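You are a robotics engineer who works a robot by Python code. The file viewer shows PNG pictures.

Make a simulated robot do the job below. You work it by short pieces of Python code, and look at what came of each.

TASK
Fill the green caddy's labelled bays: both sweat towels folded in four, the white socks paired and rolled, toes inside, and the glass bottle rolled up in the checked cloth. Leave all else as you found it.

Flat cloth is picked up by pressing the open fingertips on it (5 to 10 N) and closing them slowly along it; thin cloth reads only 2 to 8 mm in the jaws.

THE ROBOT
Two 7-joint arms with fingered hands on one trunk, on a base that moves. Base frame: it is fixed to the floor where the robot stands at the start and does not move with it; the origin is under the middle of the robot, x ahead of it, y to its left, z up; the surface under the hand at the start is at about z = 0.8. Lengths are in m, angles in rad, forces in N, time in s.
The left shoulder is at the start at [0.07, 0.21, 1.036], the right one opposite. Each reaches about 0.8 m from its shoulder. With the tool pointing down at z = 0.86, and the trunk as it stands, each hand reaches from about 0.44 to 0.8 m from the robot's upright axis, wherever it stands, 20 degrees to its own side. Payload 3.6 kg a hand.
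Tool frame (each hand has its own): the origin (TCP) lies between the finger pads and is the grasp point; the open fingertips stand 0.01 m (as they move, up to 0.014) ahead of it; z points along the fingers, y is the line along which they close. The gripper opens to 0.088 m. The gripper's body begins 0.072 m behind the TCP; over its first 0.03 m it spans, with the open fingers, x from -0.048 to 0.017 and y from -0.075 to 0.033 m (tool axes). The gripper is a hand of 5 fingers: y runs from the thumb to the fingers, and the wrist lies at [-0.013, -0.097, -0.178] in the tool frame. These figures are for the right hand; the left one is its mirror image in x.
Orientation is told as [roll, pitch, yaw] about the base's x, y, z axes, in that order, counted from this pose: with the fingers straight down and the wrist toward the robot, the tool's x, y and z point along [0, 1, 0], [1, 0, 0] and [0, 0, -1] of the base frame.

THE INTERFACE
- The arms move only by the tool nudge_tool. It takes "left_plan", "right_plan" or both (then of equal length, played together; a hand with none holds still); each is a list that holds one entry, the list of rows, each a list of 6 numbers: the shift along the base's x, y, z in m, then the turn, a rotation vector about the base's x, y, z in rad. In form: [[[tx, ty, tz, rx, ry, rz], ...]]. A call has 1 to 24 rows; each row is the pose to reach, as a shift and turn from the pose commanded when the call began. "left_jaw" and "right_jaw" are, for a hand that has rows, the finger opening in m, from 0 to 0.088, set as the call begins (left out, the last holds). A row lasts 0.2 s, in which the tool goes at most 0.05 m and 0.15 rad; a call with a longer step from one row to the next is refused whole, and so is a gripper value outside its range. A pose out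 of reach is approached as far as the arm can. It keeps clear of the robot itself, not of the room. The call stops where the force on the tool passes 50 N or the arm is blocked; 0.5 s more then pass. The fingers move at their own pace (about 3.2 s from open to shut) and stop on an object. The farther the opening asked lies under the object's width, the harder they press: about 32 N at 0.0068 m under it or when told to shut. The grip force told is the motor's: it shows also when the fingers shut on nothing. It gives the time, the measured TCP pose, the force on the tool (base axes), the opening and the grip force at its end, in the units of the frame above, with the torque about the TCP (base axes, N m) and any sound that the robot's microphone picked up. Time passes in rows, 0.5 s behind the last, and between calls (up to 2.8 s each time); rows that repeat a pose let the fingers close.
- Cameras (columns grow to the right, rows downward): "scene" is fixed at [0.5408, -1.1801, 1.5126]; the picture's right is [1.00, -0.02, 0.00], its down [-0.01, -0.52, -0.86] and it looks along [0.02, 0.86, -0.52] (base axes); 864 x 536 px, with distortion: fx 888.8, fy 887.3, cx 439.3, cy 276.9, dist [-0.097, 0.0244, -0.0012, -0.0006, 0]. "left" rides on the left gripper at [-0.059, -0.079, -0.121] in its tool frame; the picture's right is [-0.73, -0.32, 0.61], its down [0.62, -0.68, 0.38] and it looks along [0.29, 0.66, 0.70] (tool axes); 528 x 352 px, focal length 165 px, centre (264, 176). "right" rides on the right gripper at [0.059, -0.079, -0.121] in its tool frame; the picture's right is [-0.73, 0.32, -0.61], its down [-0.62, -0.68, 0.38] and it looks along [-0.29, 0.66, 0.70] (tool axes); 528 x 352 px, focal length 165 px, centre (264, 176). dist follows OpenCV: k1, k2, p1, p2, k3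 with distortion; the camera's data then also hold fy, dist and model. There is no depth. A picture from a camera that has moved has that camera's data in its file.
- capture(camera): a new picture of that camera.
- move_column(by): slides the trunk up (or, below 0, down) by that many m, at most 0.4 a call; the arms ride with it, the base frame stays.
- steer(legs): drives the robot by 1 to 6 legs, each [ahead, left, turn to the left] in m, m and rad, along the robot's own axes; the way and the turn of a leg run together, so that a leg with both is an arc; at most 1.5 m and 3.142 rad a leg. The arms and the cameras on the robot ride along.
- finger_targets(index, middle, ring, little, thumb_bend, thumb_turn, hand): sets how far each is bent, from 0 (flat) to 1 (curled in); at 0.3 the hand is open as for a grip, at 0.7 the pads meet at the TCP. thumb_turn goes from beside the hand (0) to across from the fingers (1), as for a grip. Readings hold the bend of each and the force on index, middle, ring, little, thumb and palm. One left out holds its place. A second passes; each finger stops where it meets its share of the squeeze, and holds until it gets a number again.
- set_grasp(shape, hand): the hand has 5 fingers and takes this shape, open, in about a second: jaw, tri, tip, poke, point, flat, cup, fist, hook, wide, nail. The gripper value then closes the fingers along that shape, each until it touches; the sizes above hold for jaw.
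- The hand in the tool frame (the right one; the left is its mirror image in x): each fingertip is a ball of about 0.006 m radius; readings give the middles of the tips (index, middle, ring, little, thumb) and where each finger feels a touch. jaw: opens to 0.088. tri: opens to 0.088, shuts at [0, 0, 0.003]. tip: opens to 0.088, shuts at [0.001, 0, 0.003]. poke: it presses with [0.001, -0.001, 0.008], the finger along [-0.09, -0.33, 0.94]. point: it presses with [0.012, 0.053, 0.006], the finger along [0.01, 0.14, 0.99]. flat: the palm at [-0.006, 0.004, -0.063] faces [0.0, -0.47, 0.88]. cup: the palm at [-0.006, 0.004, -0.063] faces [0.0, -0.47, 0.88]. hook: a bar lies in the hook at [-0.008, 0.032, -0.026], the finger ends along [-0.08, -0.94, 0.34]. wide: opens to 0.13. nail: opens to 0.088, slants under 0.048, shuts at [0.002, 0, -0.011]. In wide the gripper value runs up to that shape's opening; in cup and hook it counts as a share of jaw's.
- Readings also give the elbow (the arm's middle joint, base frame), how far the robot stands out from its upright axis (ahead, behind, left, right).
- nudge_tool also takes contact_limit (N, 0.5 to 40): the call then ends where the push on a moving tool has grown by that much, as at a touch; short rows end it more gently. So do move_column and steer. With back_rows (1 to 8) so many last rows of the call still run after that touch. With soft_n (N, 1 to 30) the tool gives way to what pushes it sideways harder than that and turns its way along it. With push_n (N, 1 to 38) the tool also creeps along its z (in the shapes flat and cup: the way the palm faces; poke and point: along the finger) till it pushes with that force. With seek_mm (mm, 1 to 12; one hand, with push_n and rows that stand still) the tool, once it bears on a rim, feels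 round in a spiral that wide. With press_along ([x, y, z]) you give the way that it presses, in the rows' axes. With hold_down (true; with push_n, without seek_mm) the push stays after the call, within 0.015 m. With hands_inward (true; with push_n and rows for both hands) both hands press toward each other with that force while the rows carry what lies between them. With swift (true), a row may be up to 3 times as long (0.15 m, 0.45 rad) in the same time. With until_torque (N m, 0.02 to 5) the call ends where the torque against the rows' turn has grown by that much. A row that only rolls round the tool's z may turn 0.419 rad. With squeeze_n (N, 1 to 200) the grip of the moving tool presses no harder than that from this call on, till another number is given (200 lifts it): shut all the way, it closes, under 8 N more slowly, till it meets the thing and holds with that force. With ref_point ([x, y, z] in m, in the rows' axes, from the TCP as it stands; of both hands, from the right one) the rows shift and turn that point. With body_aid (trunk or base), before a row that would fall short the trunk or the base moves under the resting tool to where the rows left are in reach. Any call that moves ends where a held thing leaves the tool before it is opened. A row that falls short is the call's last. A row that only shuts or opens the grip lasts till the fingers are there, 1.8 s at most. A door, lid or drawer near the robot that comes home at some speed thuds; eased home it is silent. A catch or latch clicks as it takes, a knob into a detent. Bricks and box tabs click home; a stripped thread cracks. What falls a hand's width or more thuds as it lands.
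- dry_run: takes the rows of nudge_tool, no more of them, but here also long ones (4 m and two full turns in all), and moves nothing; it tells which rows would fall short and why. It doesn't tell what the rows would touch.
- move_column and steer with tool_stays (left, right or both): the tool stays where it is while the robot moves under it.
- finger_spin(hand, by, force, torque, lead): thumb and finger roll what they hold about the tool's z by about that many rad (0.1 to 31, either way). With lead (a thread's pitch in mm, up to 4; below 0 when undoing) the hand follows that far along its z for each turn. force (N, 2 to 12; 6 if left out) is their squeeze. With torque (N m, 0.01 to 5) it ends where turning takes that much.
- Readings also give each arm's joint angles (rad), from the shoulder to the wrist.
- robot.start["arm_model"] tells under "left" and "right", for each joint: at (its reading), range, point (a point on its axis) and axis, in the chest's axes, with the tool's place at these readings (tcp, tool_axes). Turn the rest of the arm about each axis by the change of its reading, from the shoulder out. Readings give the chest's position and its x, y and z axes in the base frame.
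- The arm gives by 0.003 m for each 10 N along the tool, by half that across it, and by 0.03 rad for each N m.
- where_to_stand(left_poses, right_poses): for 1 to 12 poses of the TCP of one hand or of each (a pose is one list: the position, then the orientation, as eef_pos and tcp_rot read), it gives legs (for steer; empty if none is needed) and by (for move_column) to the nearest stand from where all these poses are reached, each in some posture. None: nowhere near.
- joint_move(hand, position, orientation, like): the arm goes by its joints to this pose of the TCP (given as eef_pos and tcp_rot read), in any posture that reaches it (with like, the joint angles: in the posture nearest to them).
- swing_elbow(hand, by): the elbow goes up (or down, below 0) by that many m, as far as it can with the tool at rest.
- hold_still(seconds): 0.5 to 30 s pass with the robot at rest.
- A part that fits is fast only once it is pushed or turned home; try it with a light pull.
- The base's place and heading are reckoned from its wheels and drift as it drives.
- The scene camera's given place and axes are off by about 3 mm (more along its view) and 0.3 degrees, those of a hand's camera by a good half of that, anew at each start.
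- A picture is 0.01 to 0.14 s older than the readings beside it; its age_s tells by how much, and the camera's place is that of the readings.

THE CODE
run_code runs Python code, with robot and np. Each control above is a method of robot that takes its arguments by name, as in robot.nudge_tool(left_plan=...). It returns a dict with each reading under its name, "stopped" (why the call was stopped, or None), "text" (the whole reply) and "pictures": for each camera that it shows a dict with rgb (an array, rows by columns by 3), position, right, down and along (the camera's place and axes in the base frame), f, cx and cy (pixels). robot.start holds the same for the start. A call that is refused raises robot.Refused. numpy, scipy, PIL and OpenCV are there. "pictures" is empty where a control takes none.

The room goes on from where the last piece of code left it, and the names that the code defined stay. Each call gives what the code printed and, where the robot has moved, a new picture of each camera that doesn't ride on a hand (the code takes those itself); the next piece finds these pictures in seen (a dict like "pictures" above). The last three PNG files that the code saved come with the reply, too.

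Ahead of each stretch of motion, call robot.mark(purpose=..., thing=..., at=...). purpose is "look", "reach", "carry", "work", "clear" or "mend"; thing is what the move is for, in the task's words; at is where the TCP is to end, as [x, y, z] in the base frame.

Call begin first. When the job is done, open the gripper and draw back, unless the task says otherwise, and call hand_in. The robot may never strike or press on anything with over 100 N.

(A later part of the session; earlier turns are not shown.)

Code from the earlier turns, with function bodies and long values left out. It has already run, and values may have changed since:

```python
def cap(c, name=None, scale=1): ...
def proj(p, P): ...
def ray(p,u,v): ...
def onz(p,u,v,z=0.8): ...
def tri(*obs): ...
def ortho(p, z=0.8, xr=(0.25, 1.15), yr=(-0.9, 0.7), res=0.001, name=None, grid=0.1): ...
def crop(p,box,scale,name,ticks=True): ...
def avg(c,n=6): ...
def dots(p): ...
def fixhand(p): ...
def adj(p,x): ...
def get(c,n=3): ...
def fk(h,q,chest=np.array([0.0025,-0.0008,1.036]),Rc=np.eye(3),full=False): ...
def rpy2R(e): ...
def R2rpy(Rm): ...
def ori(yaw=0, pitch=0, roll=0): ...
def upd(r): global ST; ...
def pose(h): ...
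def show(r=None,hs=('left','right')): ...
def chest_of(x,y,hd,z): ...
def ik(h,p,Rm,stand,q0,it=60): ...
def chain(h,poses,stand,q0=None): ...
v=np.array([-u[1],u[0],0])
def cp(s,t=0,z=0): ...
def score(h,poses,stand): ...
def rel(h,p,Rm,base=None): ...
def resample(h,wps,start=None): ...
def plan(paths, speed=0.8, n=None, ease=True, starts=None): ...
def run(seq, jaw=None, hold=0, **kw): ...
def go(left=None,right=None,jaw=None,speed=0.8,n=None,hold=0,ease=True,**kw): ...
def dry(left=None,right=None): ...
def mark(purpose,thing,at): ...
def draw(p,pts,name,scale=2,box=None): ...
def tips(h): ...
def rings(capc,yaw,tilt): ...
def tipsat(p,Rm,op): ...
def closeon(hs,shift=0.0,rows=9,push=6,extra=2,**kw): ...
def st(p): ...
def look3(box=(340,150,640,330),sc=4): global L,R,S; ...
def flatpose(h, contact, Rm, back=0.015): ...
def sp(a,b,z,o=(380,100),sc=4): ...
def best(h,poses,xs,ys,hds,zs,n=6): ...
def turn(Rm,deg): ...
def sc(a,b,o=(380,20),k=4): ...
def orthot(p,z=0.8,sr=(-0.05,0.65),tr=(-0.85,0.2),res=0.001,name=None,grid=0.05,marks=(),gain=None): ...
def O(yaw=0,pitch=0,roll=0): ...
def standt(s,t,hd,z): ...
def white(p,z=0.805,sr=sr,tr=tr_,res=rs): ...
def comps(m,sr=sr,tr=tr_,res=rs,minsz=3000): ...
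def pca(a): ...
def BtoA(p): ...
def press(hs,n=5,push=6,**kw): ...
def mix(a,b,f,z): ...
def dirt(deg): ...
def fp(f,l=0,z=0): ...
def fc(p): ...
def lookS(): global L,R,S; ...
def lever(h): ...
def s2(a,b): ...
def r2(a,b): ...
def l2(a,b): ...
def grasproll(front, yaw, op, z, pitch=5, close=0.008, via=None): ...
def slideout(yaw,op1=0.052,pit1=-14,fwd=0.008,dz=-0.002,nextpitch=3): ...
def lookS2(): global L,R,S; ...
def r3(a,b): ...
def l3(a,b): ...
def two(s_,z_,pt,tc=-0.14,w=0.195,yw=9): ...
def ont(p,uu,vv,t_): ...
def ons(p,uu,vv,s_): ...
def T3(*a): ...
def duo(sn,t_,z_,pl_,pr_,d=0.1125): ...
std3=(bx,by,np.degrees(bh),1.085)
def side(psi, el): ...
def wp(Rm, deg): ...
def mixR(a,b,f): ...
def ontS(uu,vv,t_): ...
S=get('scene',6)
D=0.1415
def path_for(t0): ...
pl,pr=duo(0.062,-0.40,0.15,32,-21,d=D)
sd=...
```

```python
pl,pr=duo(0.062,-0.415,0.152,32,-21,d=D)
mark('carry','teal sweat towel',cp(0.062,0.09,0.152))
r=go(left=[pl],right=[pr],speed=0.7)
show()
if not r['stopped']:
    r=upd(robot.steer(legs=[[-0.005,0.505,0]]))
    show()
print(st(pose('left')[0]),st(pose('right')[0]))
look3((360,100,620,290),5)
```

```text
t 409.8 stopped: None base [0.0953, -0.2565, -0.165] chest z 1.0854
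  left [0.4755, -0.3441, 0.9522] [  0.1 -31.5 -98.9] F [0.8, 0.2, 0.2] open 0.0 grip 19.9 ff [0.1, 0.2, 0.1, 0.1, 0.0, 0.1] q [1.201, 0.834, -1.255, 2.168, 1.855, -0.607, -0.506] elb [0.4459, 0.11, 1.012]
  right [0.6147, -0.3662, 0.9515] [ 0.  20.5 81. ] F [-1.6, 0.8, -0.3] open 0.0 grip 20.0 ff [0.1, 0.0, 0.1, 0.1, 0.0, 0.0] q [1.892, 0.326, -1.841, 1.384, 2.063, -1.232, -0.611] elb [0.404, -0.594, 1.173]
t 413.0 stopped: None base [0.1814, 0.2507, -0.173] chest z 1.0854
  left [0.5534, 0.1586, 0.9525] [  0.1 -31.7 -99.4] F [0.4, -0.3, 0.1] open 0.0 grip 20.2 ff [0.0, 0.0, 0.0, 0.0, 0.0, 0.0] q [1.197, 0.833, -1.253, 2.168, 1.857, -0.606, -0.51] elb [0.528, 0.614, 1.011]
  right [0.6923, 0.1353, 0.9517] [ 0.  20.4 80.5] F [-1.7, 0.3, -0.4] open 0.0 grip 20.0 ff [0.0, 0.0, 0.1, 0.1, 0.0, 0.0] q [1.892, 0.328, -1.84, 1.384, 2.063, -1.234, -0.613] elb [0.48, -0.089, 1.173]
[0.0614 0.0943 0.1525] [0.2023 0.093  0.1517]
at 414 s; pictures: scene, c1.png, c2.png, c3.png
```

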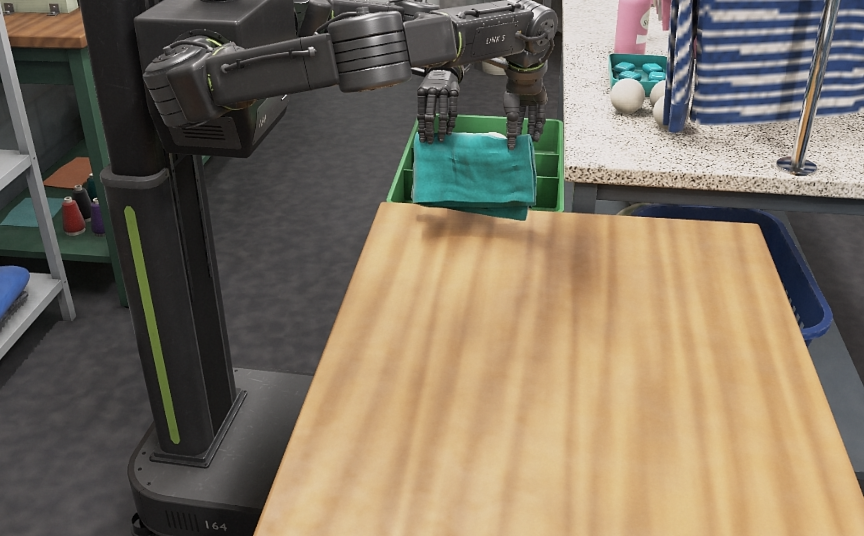

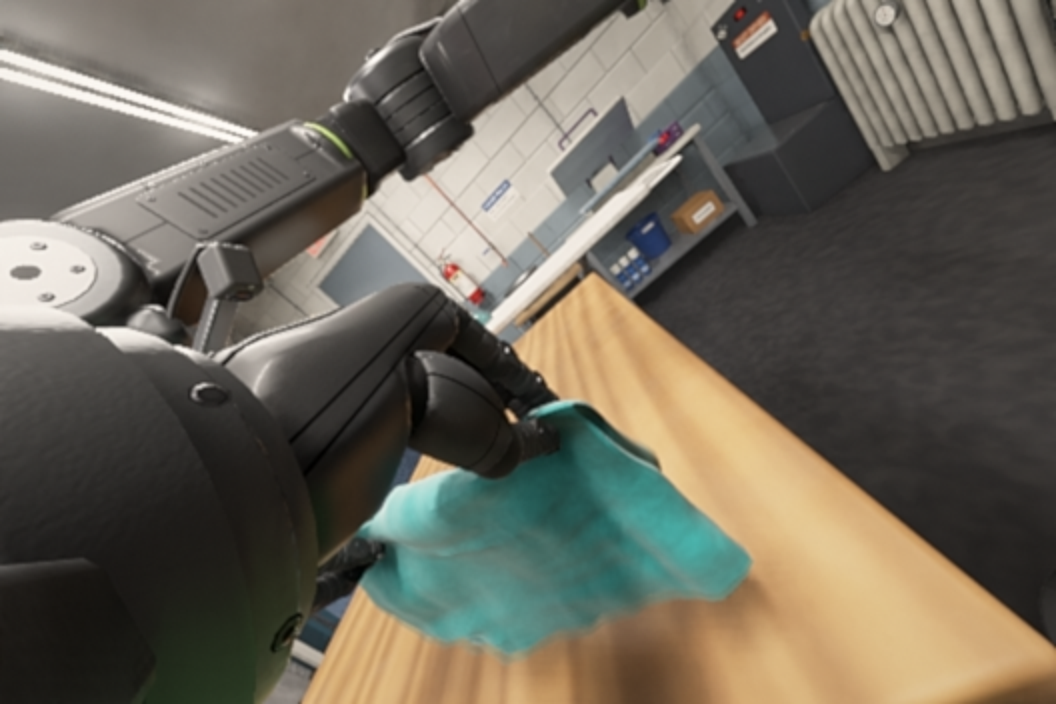

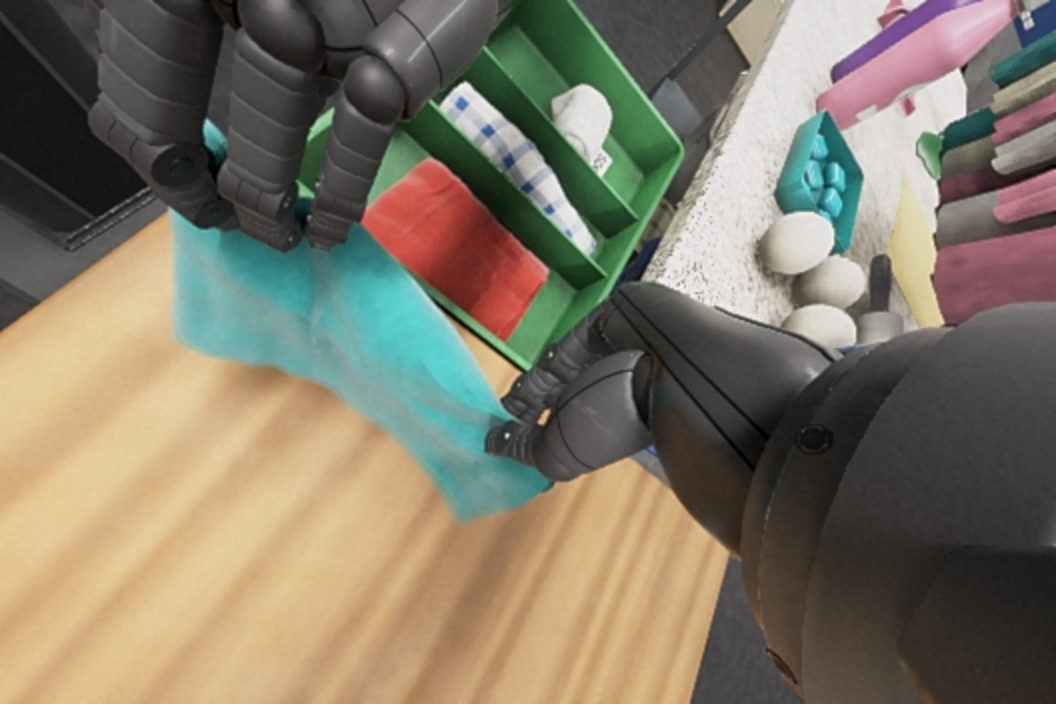

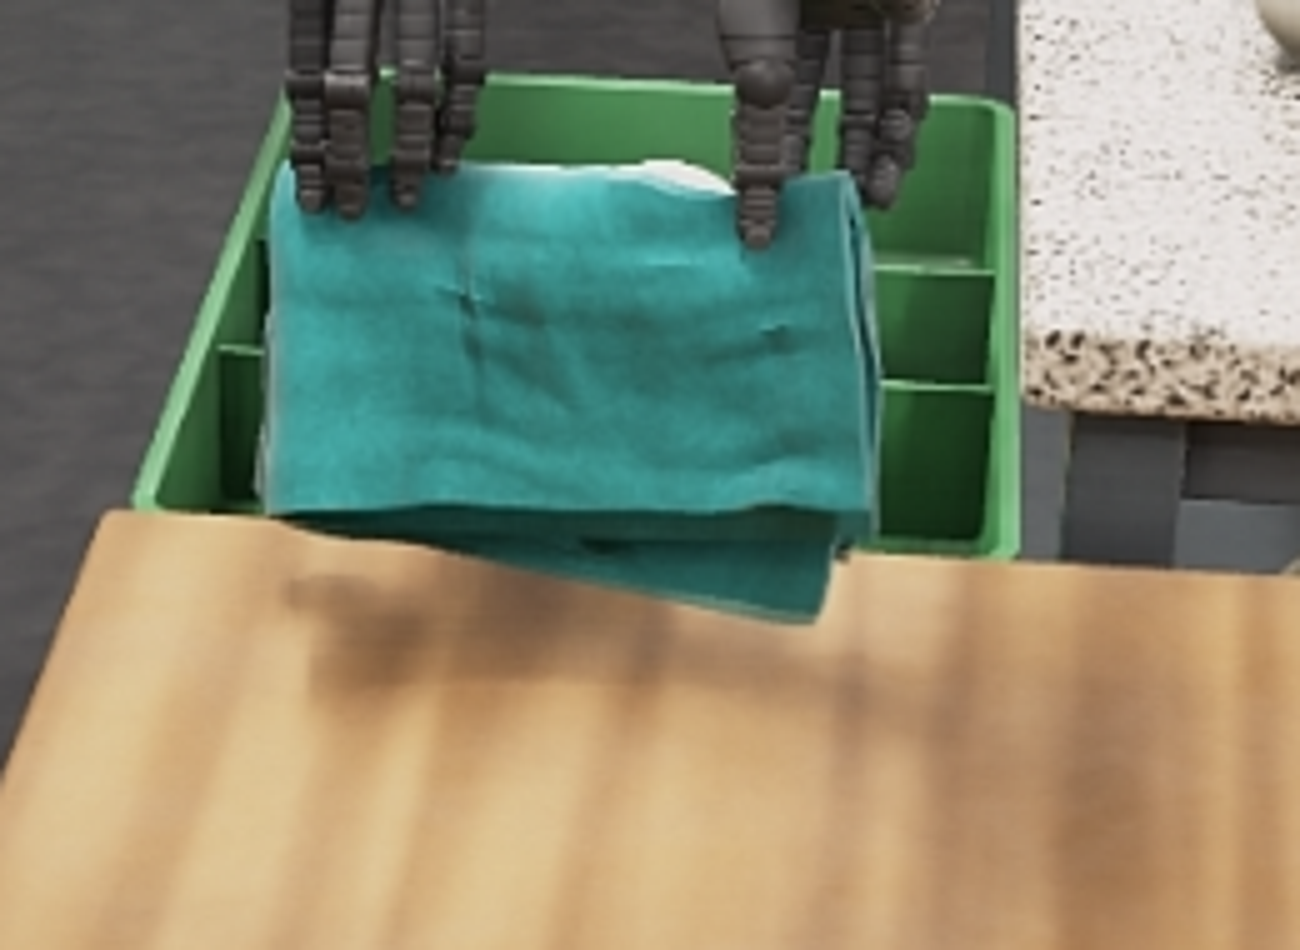

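```python
R=get('right',6);L=get('left',6);S=get('scene',6)
orthot(R,0.8-0.023,(-0.05,0.35),(0.1,0.65),0.0006,'c1.png')
orthot(R,0.8-0.06,(-0.05,0.35),(0.1,0.65),0.0006,'c2.png')
# fingertips in the scene picture
tl,tr_=tips('left'),tips('right')
print(proj(S,np.array(tl)),proj(S,np.array(tr_)))
draw(S,list(tl)+list(tr_),'c3.png',7,(395,105,575,235))
for a in [((L,255,327),(S,360+820/5,100+620/5)),((L,255,327),(S,360+845/5,100+560/5)),((L,237,322),(S,360+820/5,100+620/5)),((R,232,261),(S,360+865/5,100+510/5)),((R,88,170),(S,360+272/5,100+513/5))]:
    print(T3(*a))
```

```text
[[420.379  137.9215]
 [428.3115 137.7096]
 [438.5521 137.7164]
 [445.3251 130.0499]
 [426.3411 138.5546]] [[507.9128 142.9617]
 [514.3837 142.8421]
 [526.3868 142.518 ]
 [533.8357 136.8341]
 [509.4046 143.6788]]
(array([0.229, 0.084, 0.007]), array([0.0028, 0.0028]))
(array([0.229, 0.091, 0.019]), array([0.0122, 0.0122]))
(array([0.238, 0.076, 0.02 ]), array([0.0096, 0.0096]))
(array([0.244, 0.036, 0.075]), array([0.0001, 0.0001]))
(array([0.055, 0.039, 0.058]), array([0.0018, 0.0018]))
at 415 s; pictures: c1.png, c2.png, c3.png
```

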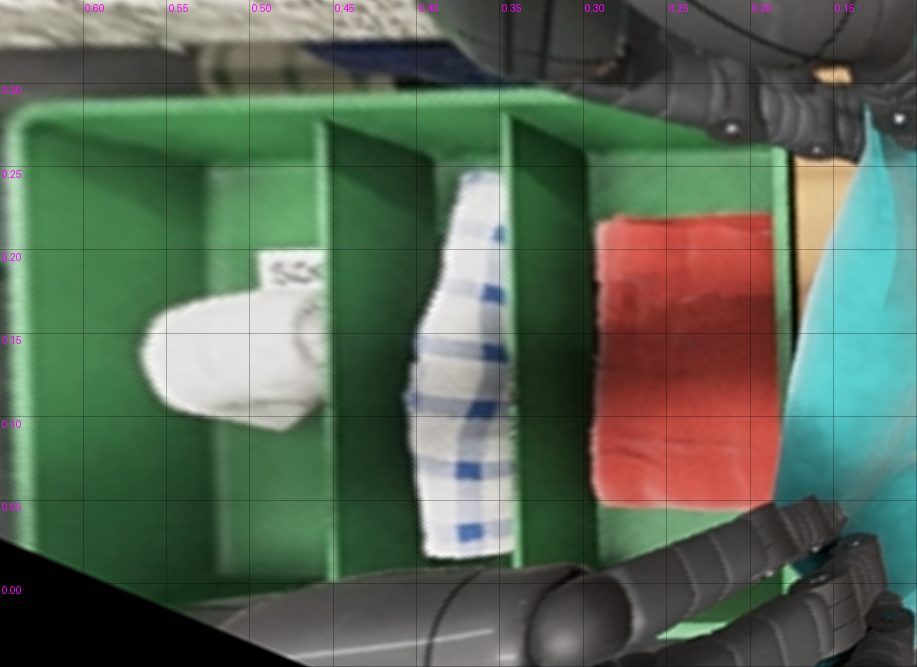

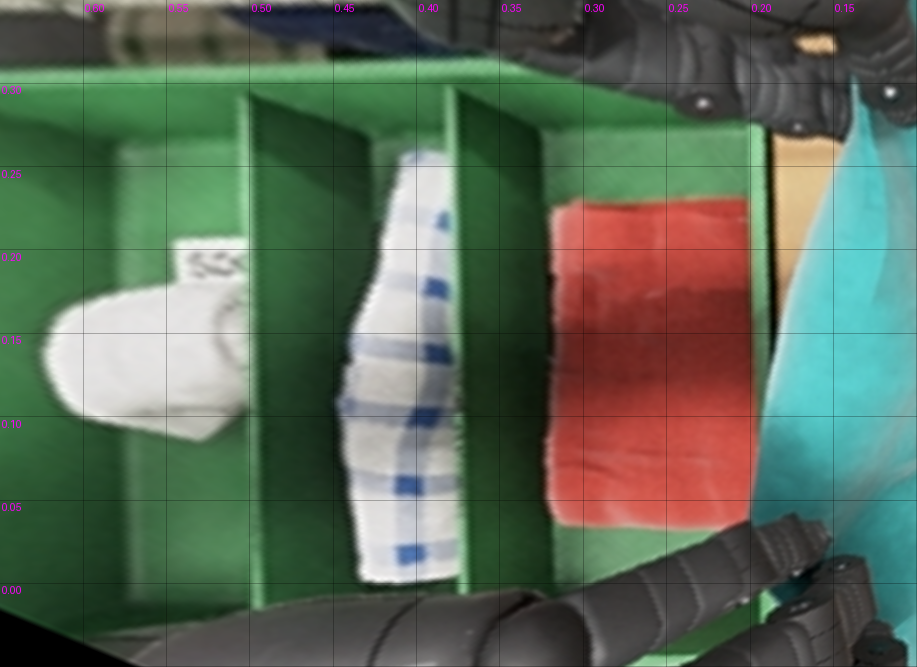

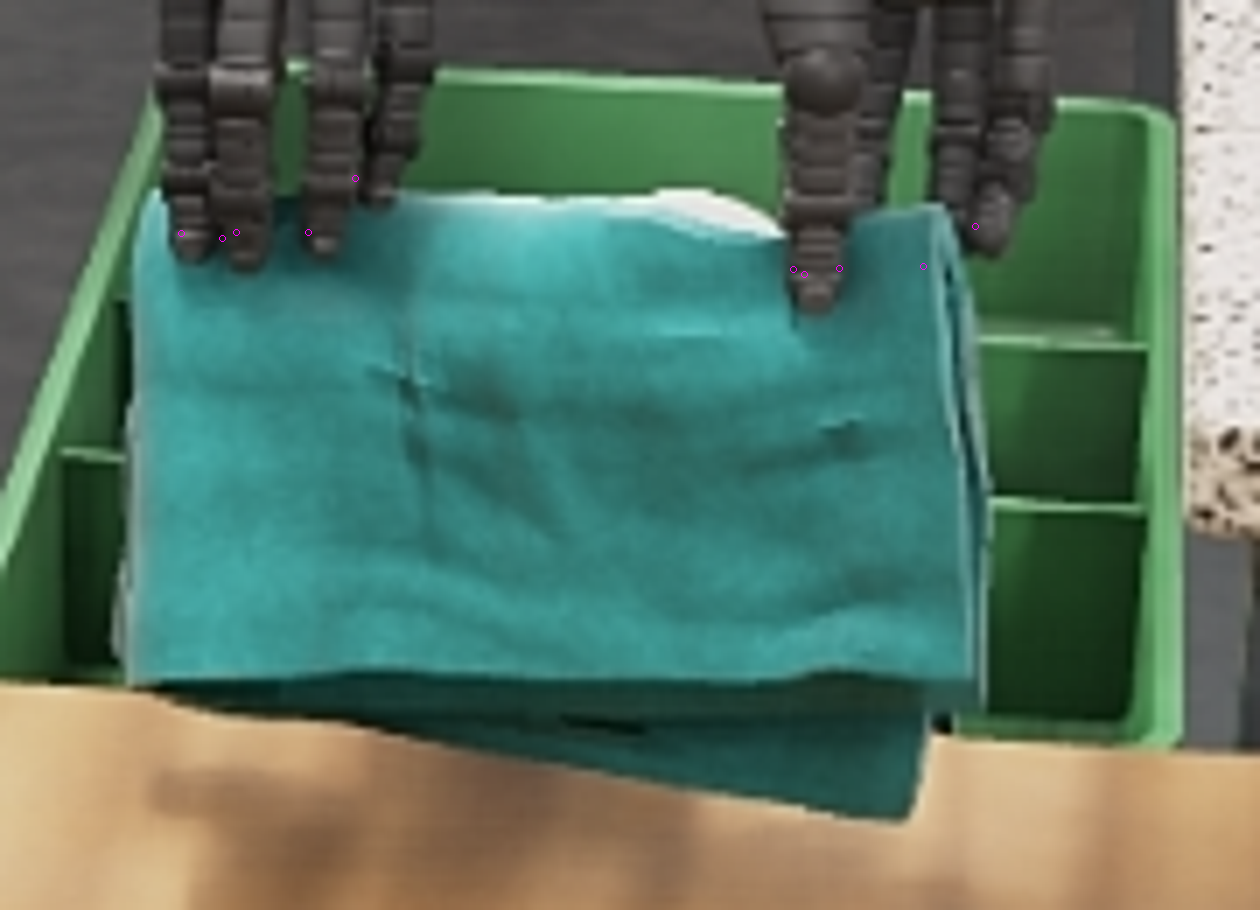

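```python
crop(L,(170,180,400,345),6,'c1.png')
crop(S,(400,170,450,220),16,'c2.png')
for a in [((L,365,298),(S,413,202)),((L,374,283),(S,411.5,197)),((L,365,298),(S,412,198))]:
    print(T3(*a))
for px in [(365,298),(374,283),(335,299),(290,313),(255,327)]:
    print(px,[st(ons(L,*px,s_)).round(3) for s_ in ((0.035,0.045,0.055) if px[0]>360 else (0.08,0.14,0.2,0.23))])
```

```text
(array([0.046, 0.116, 0.022]), array([0.0075, 0.0075]))
(array([0.036, 0.115, 0.03 ]), array([0.0003, 0.0003]))
(array([0.044, 0.12 , 0.027]), array([0.0078, 0.0078]))
(365, 298) [array([-0.451,  0.013, -0.708]), array([-0.437, -0.007, -0.747]), array([-0.424, -0.028, -0.785])]
(374, 283) [array([-0.445, -0.024, -0.76 ]), array([-0.429, -0.056, -0.816]), array([-0.414, -0.089, -0.871])]
(335, 299) [array([-0.399, -0.025, -0.77 ]), array([-0.325, -0.106, -0.914]), array([-0.252, -0.186, -1.057]), array([-0.215, -0.226, -1.129])]
(290, 313) [array([-0.406,  0.021, -0.689]), array([-0.338, -0.023, -0.77 ]), array([-0.271, -0.068, -0.85 ]), array([-0.237, -0.09 , -0.89 ])]
(255, 327) [array([-0.409,  0.04 , -0.658]), array([-0.344,  0.011, -0.714]), array([-0.279, -0.019, -0.77 ]), array([-0.246, -0.033, -0.798])]
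at 415 s; pictures: c1.png, c2.png
```

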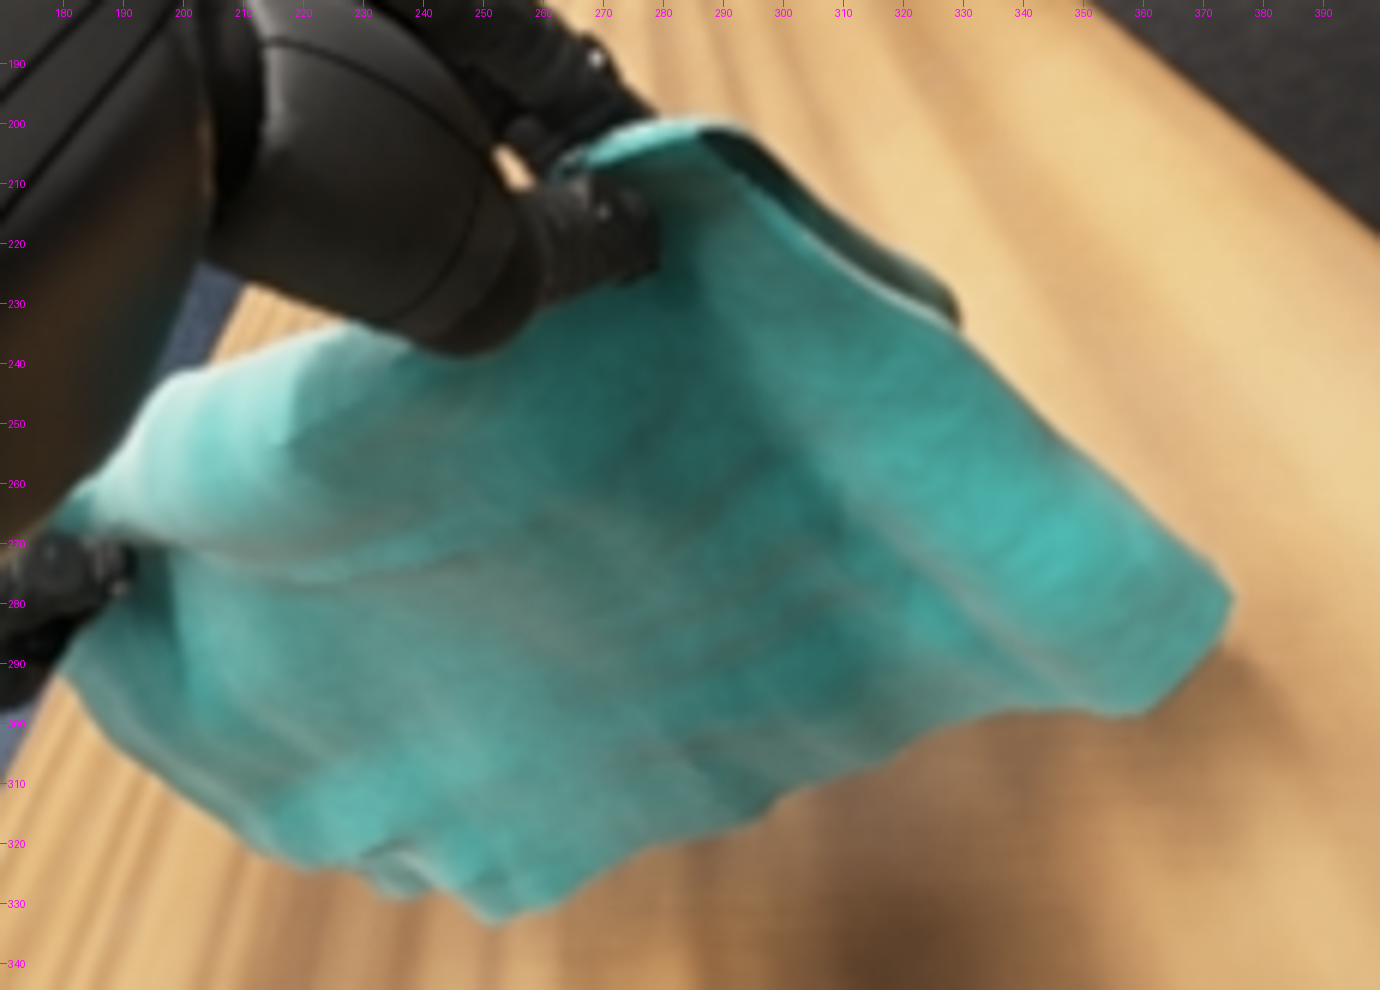

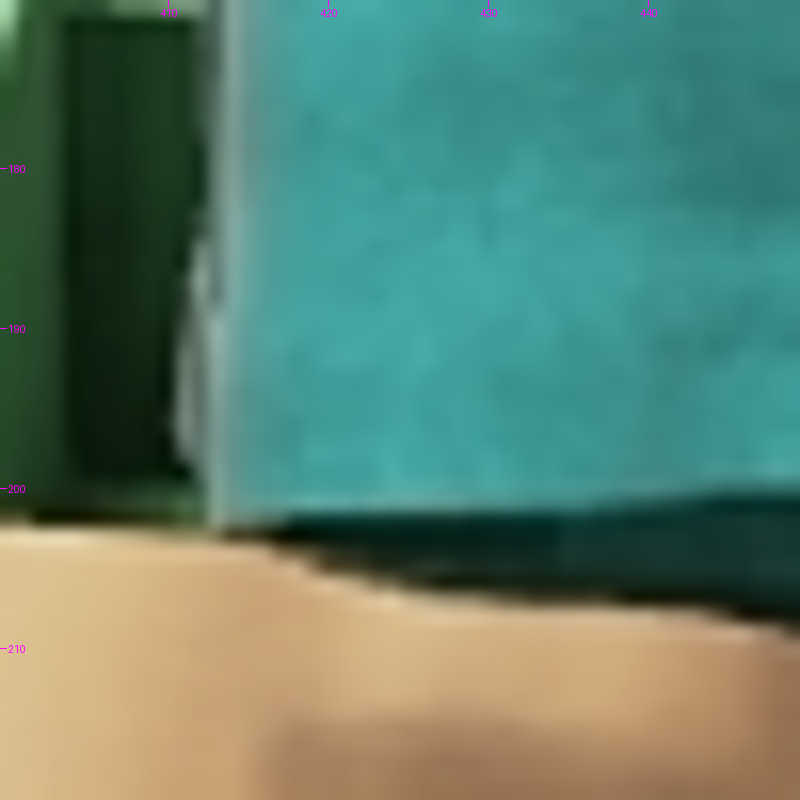

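```python
W=[(0.058,0.175,0.151,33,-21),(0.056,0.204,0.127,34,-22),(0.056,0.199,0.09,35,-22),(0.056,0.192,0.06,35,-22)]
P=[duo(*w,d=D) for w in W]
dry(left=[p[0] for p in P],right=[p[1] for p in P])
mark('carry','teal sweat towel',P[-1][0][0])
r=go(left=[p[0] for p in P],right=[p[1] for p in P],speed=0.45)
show()
print(st(pose('left')[0]),st(pose('right')[0]))
look3((370,100,600,260),5)
```

```text
every row is in reach
t 418.6 stopped: None base [0.1814, 0.2509, -0.173] chest z 1.0852
  left [0.5632, 0.2574, 0.86] [  0.2 -35.  -99.2] F [0.5, -0.1, -0.3] open 0.0 grip 20.1 ff [0.0, 0.0, 0.1, 0.0, 0.0, 0.0] q [0.761, 1.091, -1.084, 2.105, 2.251, -0.672, -1.227] elb [0.446, 0.681, 0.976]
  right [0.7031, 0.2349, 0.8599] [-0.1 22.1 81. ] F [-2.3, 0.4, -0.3] open 0.0 grip 20.4 ff [0.0, 0.1, 0.0, 0.0, 0.1, 0.0] q [1.731, 0.021, -1.913, 1.175, 1.99, -1.098, -0.539] elb [0.514, 0.0, 1.125]
[0.0557 0.1935 0.06  ] [0.1974 0.1931 0.0599]
at 419 s; pictures: scene, c1.png, c2.png, c3.png
```

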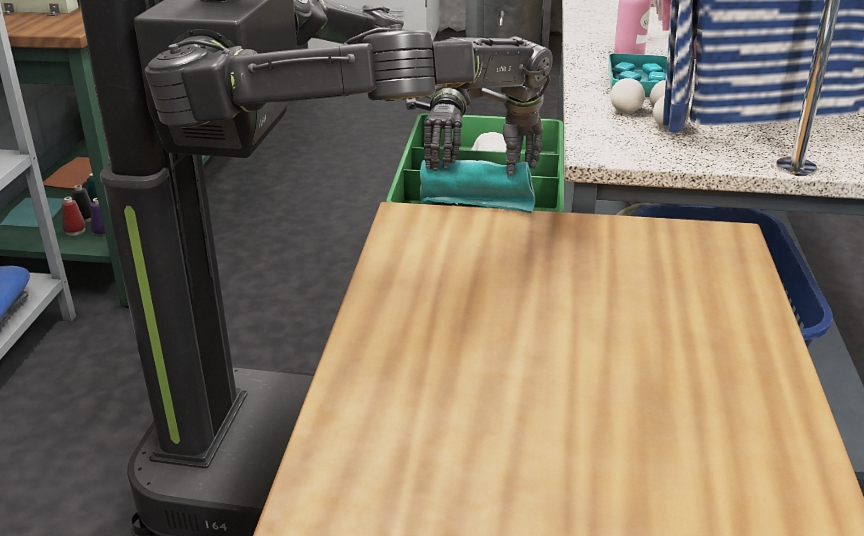

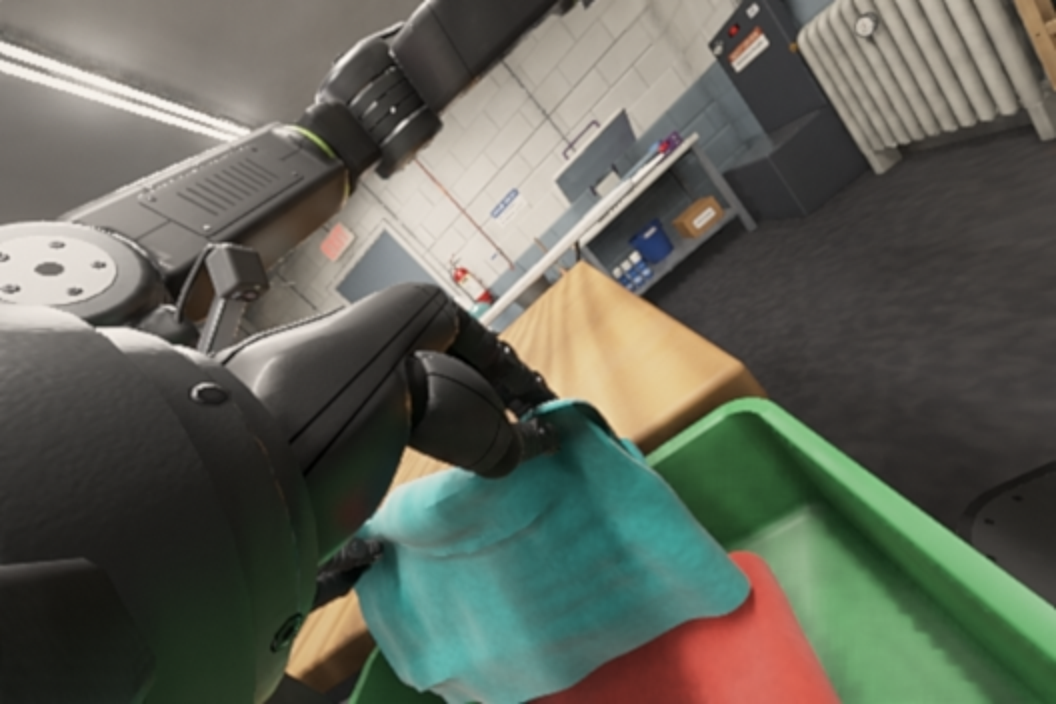

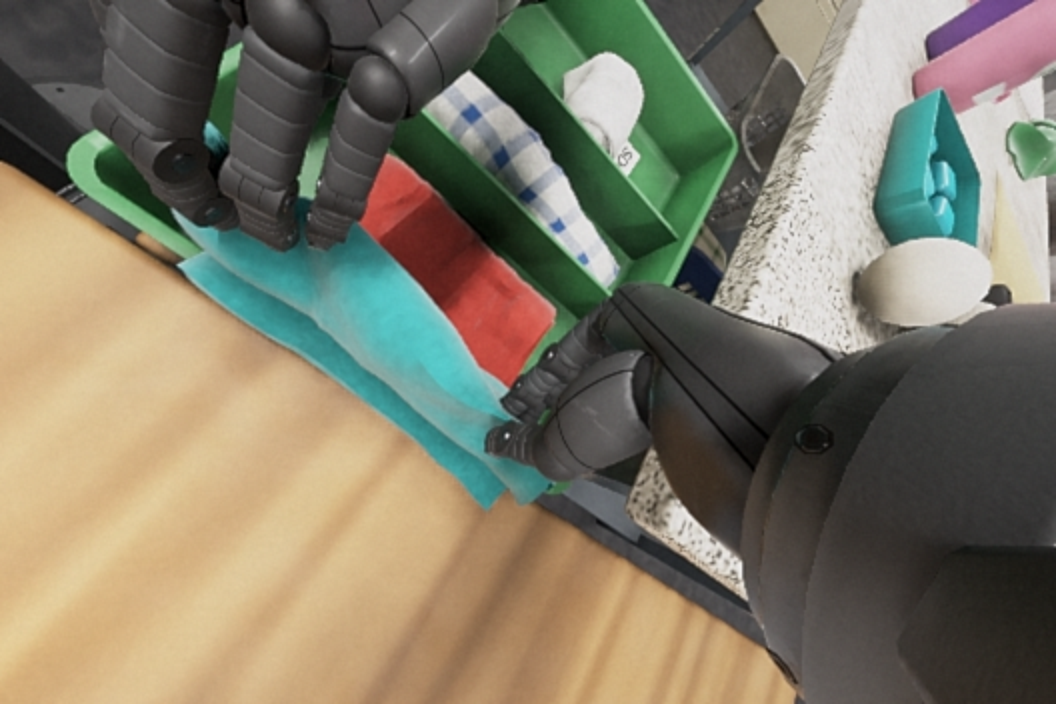

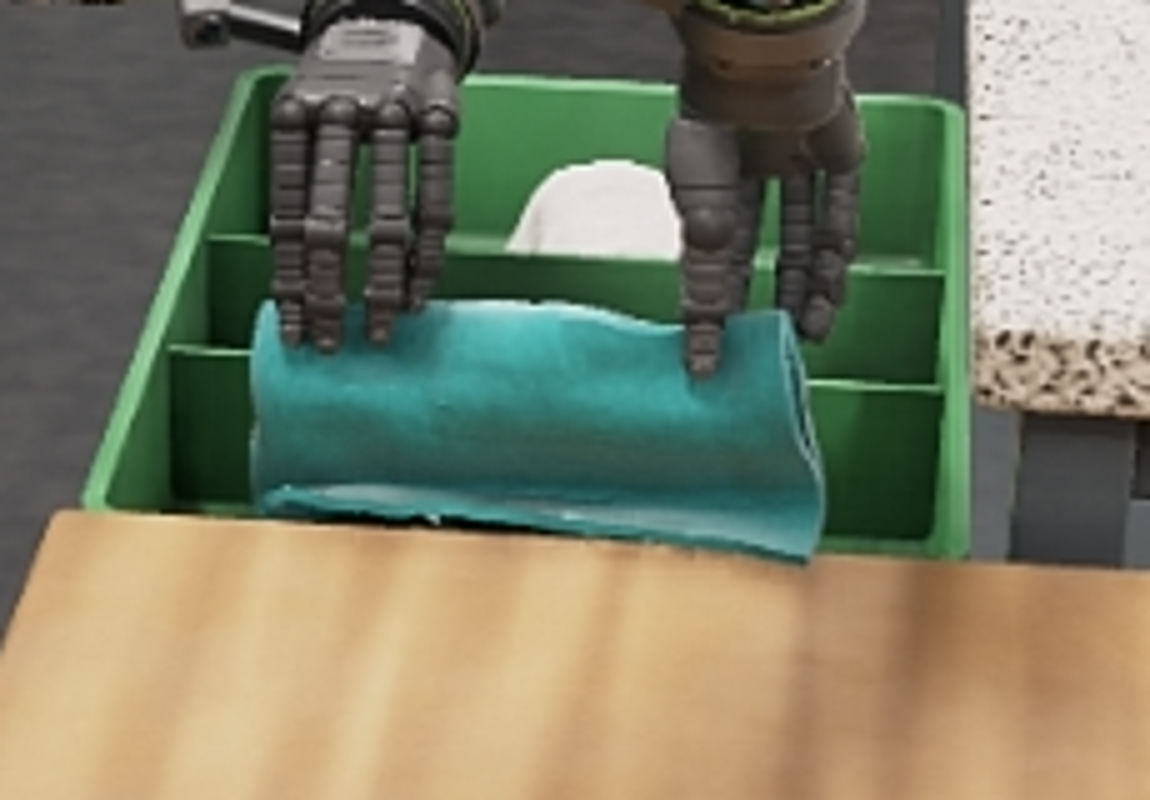

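```python
crop(L,(170,180,440,352),5,'c1.png')
for px in [(374,293),(365,305),(335,313),(300,334),(270,349),(232,350),(210,346)]:
    print(px,[st(onz(L,*px,0.8+z_)).round(3) for z_ in (-0.05,-0.06,-0.07)])
print('red corner',[st(onz(L,375,277,0.8+z_)).round(3) for z_ in (-0.06,-0.07,-0.08)])
orthot(L,0.8-0.062,(-0.05,0.3),(0.1,0.36),0.0004,'c2.png',grid=0.025)
```

```text
(374, 293) [array([ 0.033,  0.221, -0.05 ]), array([ 0.035,  0.215, -0.06 ]), array([ 0.037,  0.208, -0.07 ])]
(365, 305) [array([ 0.044,  0.226, -0.05 ]), array([ 0.047,  0.22 , -0.06 ]), array([ 0.05 ,  0.214, -0.07 ])]
(335, 313) [array([ 0.073,  0.223, -0.05 ]), array([ 0.077,  0.216, -0.06 ]), array([ 0.082,  0.21 , -0.07 ])]
(300, 334) [array([ 0.114,  0.226, -0.05 ]), array([ 0.121,  0.22 , -0.06 ]), array([ 0.129,  0.214, -0.07 ])]
(270, 349) [array([ 0.154,  0.228, -0.05 ]), array([ 0.163,  0.222, -0.06 ]), array([ 0.173,  0.215, -0.07 ])]
(232, 350) [array([ 0.218,  0.213, -0.05 ]), array([ 0.231,  0.206, -0.06 ]), array([ 0.245,  0.199, -0.07 ])]
(210, 346) [array([ 0.271,  0.196, -0.05 ]), array([ 0.288,  0.187, -0.06 ]), array([ 0.305,  0.179, -0.07 ])]
red corner [array([ 0.027,  0.203, -0.06 ]), array([ 0.029,  0.195, -0.07 ]), array([ 0.03 ,  0.188, -0.08 ])]
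at 419 s; pictures: c1.png, c2.png
```

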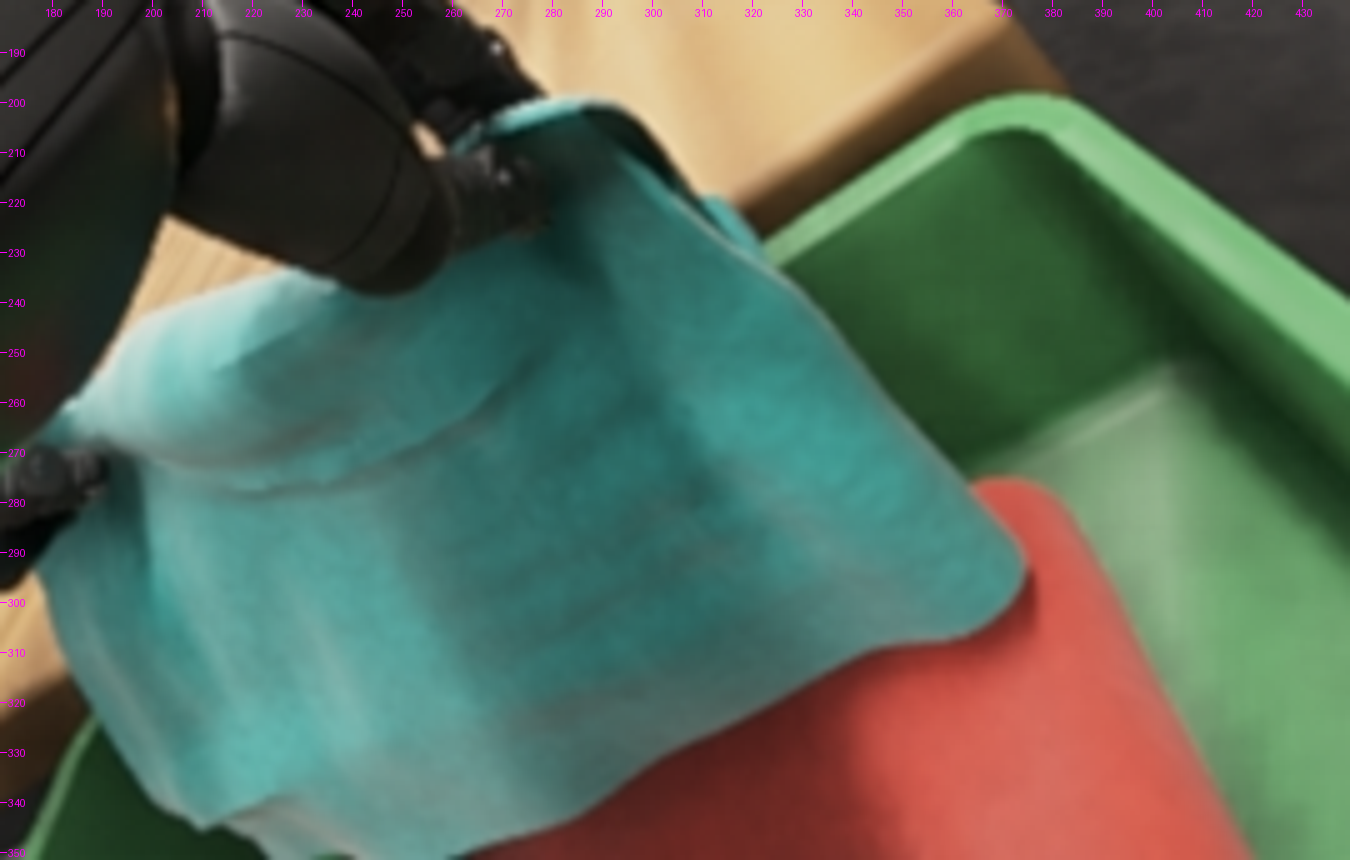

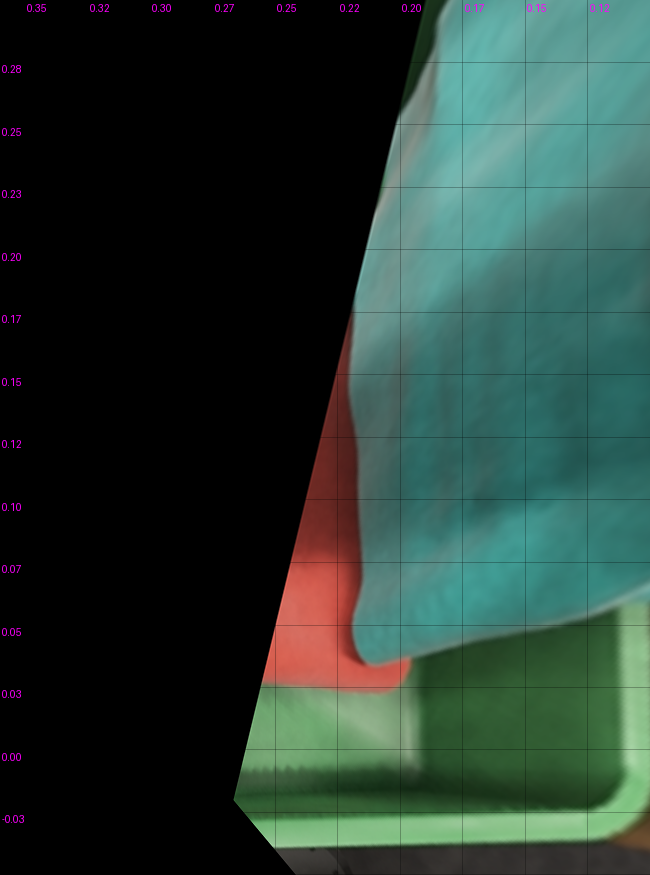

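```python
W=[(0.056,0.226,0.060,35,-22),(0.056,0.257,0.043,33,-21),(0.056,0.282,0.015,28,-19),(0.056,0.293,-0.016,21,-16)]
P=[duo(*w,d=D) for w in W]
dry(left=[p[0] for p in P],right=[p[1] for p in P])
mark('carry','teal sweat towel',P[-1][0][0])
r=go(left=[p[0] for p in P],right=[p[1] for p in P],speed=0.35)
show()
print(st(pose('left')[0]),st(pose('right')[0]))
look3((370,100,600,260),5)
```

```text
every row is in reach
t 421.1 stopped: None base [0.1814, 0.2509, -0.173] chest z 1.0852
  left [0.579, 0.3552, 0.7841] [ -0.2 -21.3 -98.9] F [1.1, -0.5, 1.3] open 0.0 grip 20.6 ff [0.1, 0.0, 0.0, 0.0, 0.0, 0.0] q [0.675, 1.23, -1.091, 1.977, 2.192, -0.827, -1.367] elb [0.417, 0.707, 0.995]
  right [0.7194, 0.3336, 0.7842] [ 0.  16.2 80.8] F [-2.3, 0.2, 0.5] open 0.0 grip 19.9 ff [0.1, 0.0, 0.0, 0.0, 0.0, 0.0] q [1.393, -0.281, -1.663, 0.705, 1.709, -1.112, -0.648] elb [0.507, 0.095, 1.032]
[ 0.0561  0.2925 -0.0159] [ 0.1981  0.2931 -0.0158]
at 421 s; pictures: scene, c1.png, c2.png, c3.png
```

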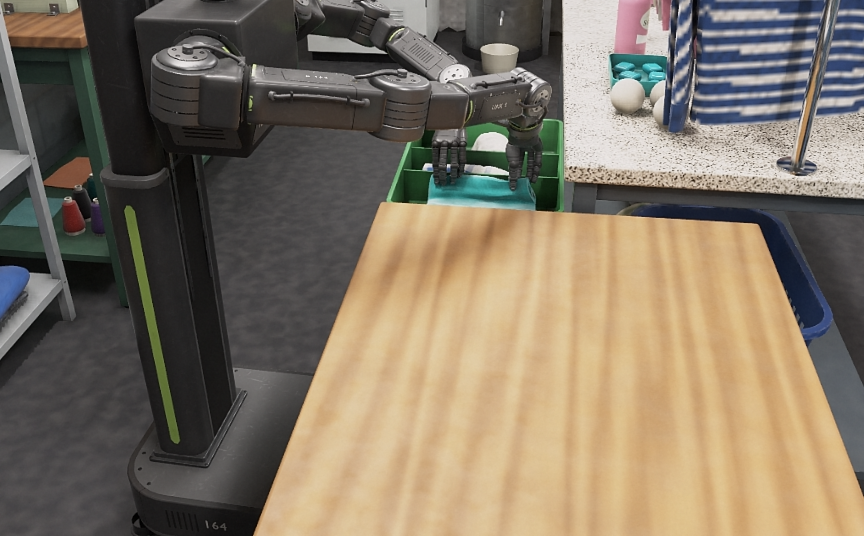

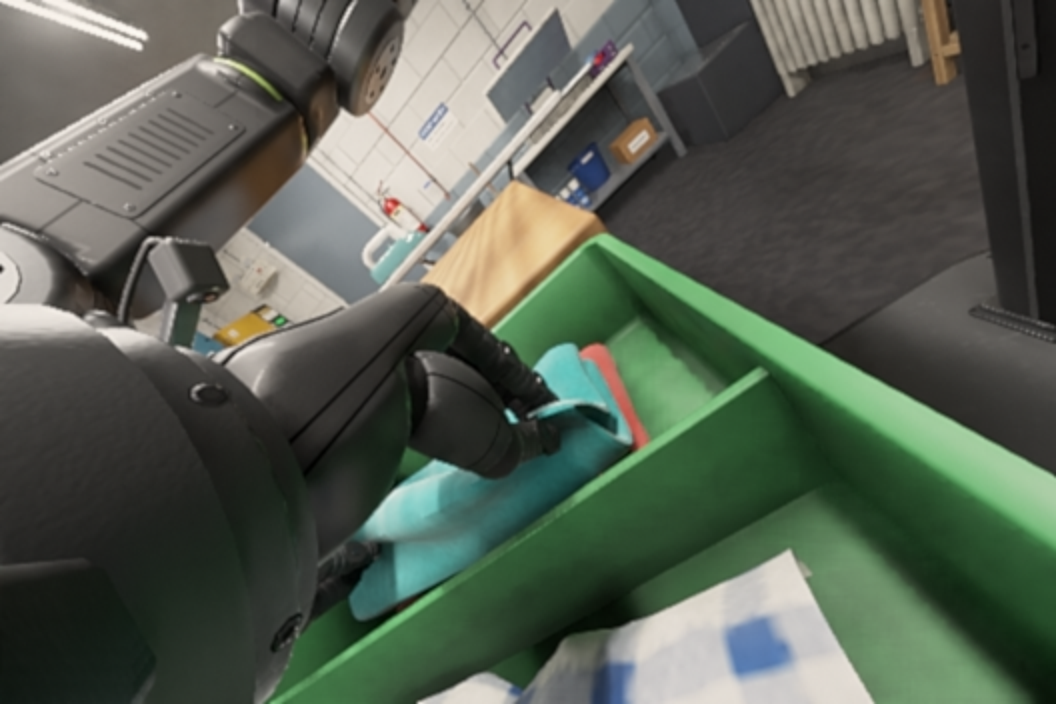

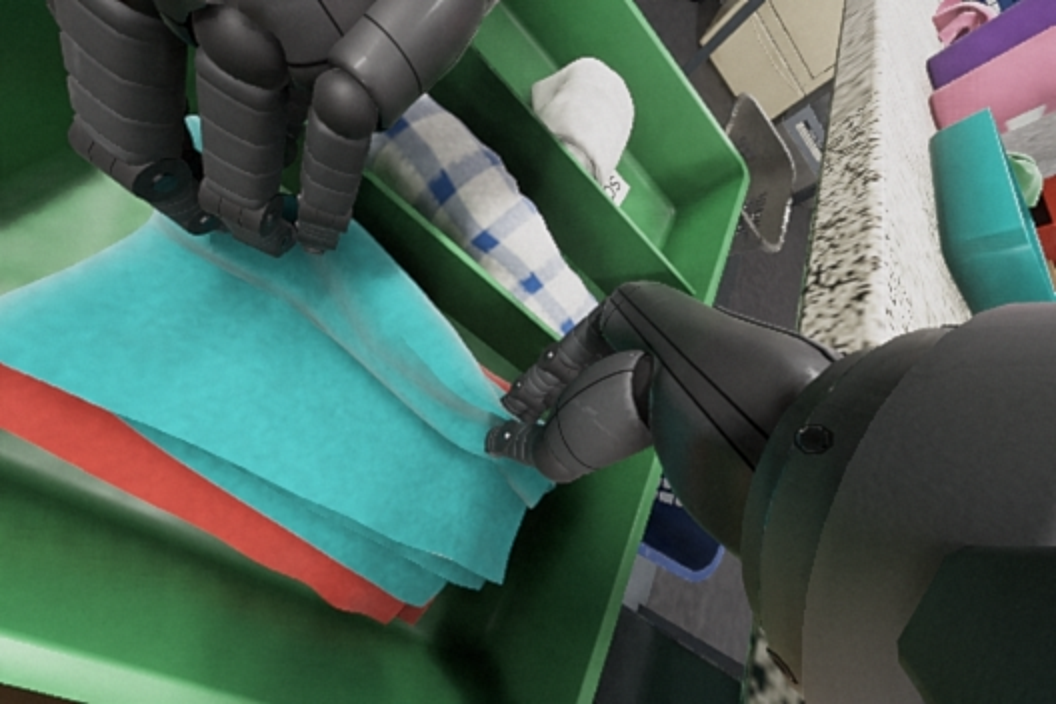

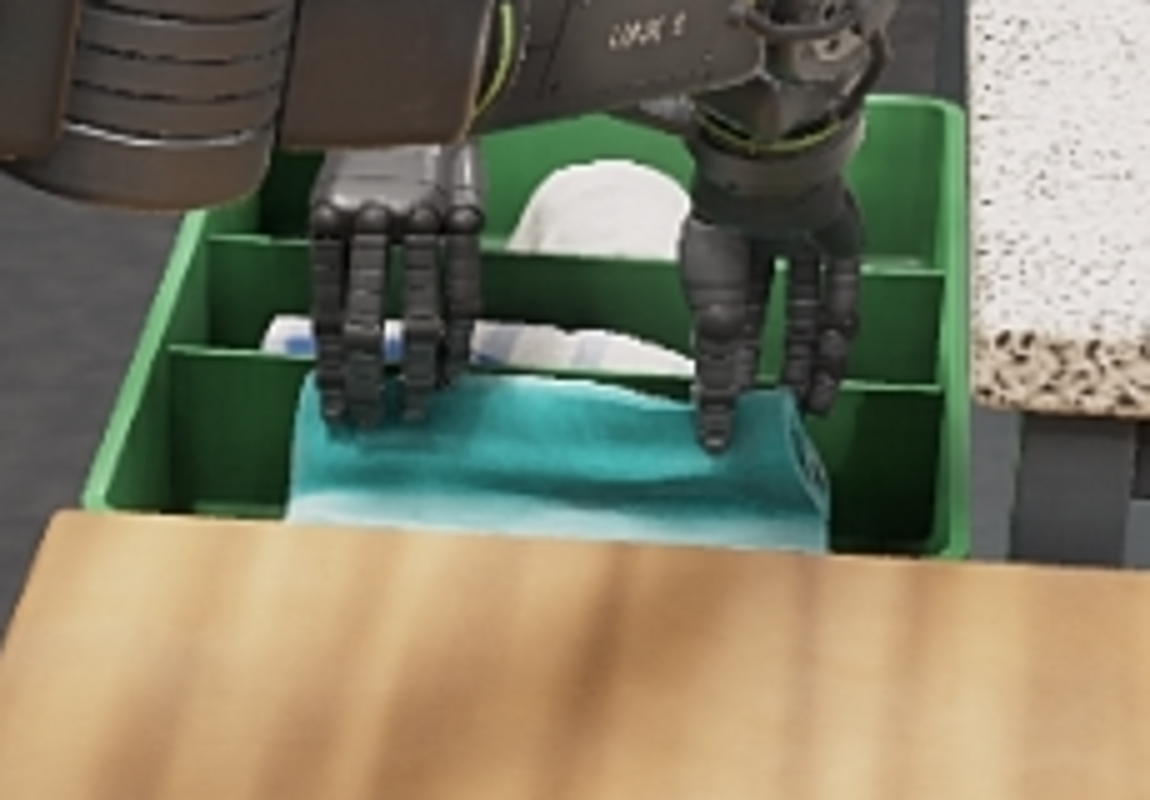

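```python
R=get('right',6);L=get('left',6);S=get('scene',6)
orthot(R,0.8-0.052,(-0.03,0.3),(0.15,0.38),0.0003,'c1.png',grid=0.02)
crop(L,(230,150,350,250),10,'c2.png')
crop(S,(490,165,550,215),16,'c3.png')
print(st(R['position']),st(L['position']))
for px in [(251,292),(240,294),(222,293),(207,303),(60,206),(5,183)]:
    print(px,[st(onz(R,*px,0.8+z_)).round(3) for z_ in (-0.045,-0.055,-0.065)])
```

```text
[0.1394 0.2509 0.1224] [-0.0021  0.4105  0.0675]
(251, 292) [array([ 0.251,  0.228, -0.045]), array([ 0.258,  0.227, -0.055]), array([ 0.264,  0.225, -0.065])]
(240, 294) [array([ 0.241,  0.222, -0.045]), array([ 0.247,  0.221, -0.055]), array([ 0.253,  0.219, -0.065])]
(222, 293) [array([ 0.223,  0.217, -0.045]), array([ 0.228,  0.214, -0.055]), array([ 0.233,  0.212, -0.065])]
(207, 303) [array([ 0.215,  0.205, -0.045]), array([ 0.22 ,  0.202, -0.055]), array([ 0.224,  0.2  , -0.065])]
(60, 206) [array([ 0.085,  0.218, -0.045]), array([ 0.081,  0.216, -0.055]), array([ 0.078,  0.214, -0.065])]
(5, 183) [array([ 0.056,  0.216, -0.045]), array([ 0.051,  0.214, -0.055]), array([ 0.046,  0.211, -0.065])]
at 421 s; pictures: c1.png, c2.png, c3.png
```

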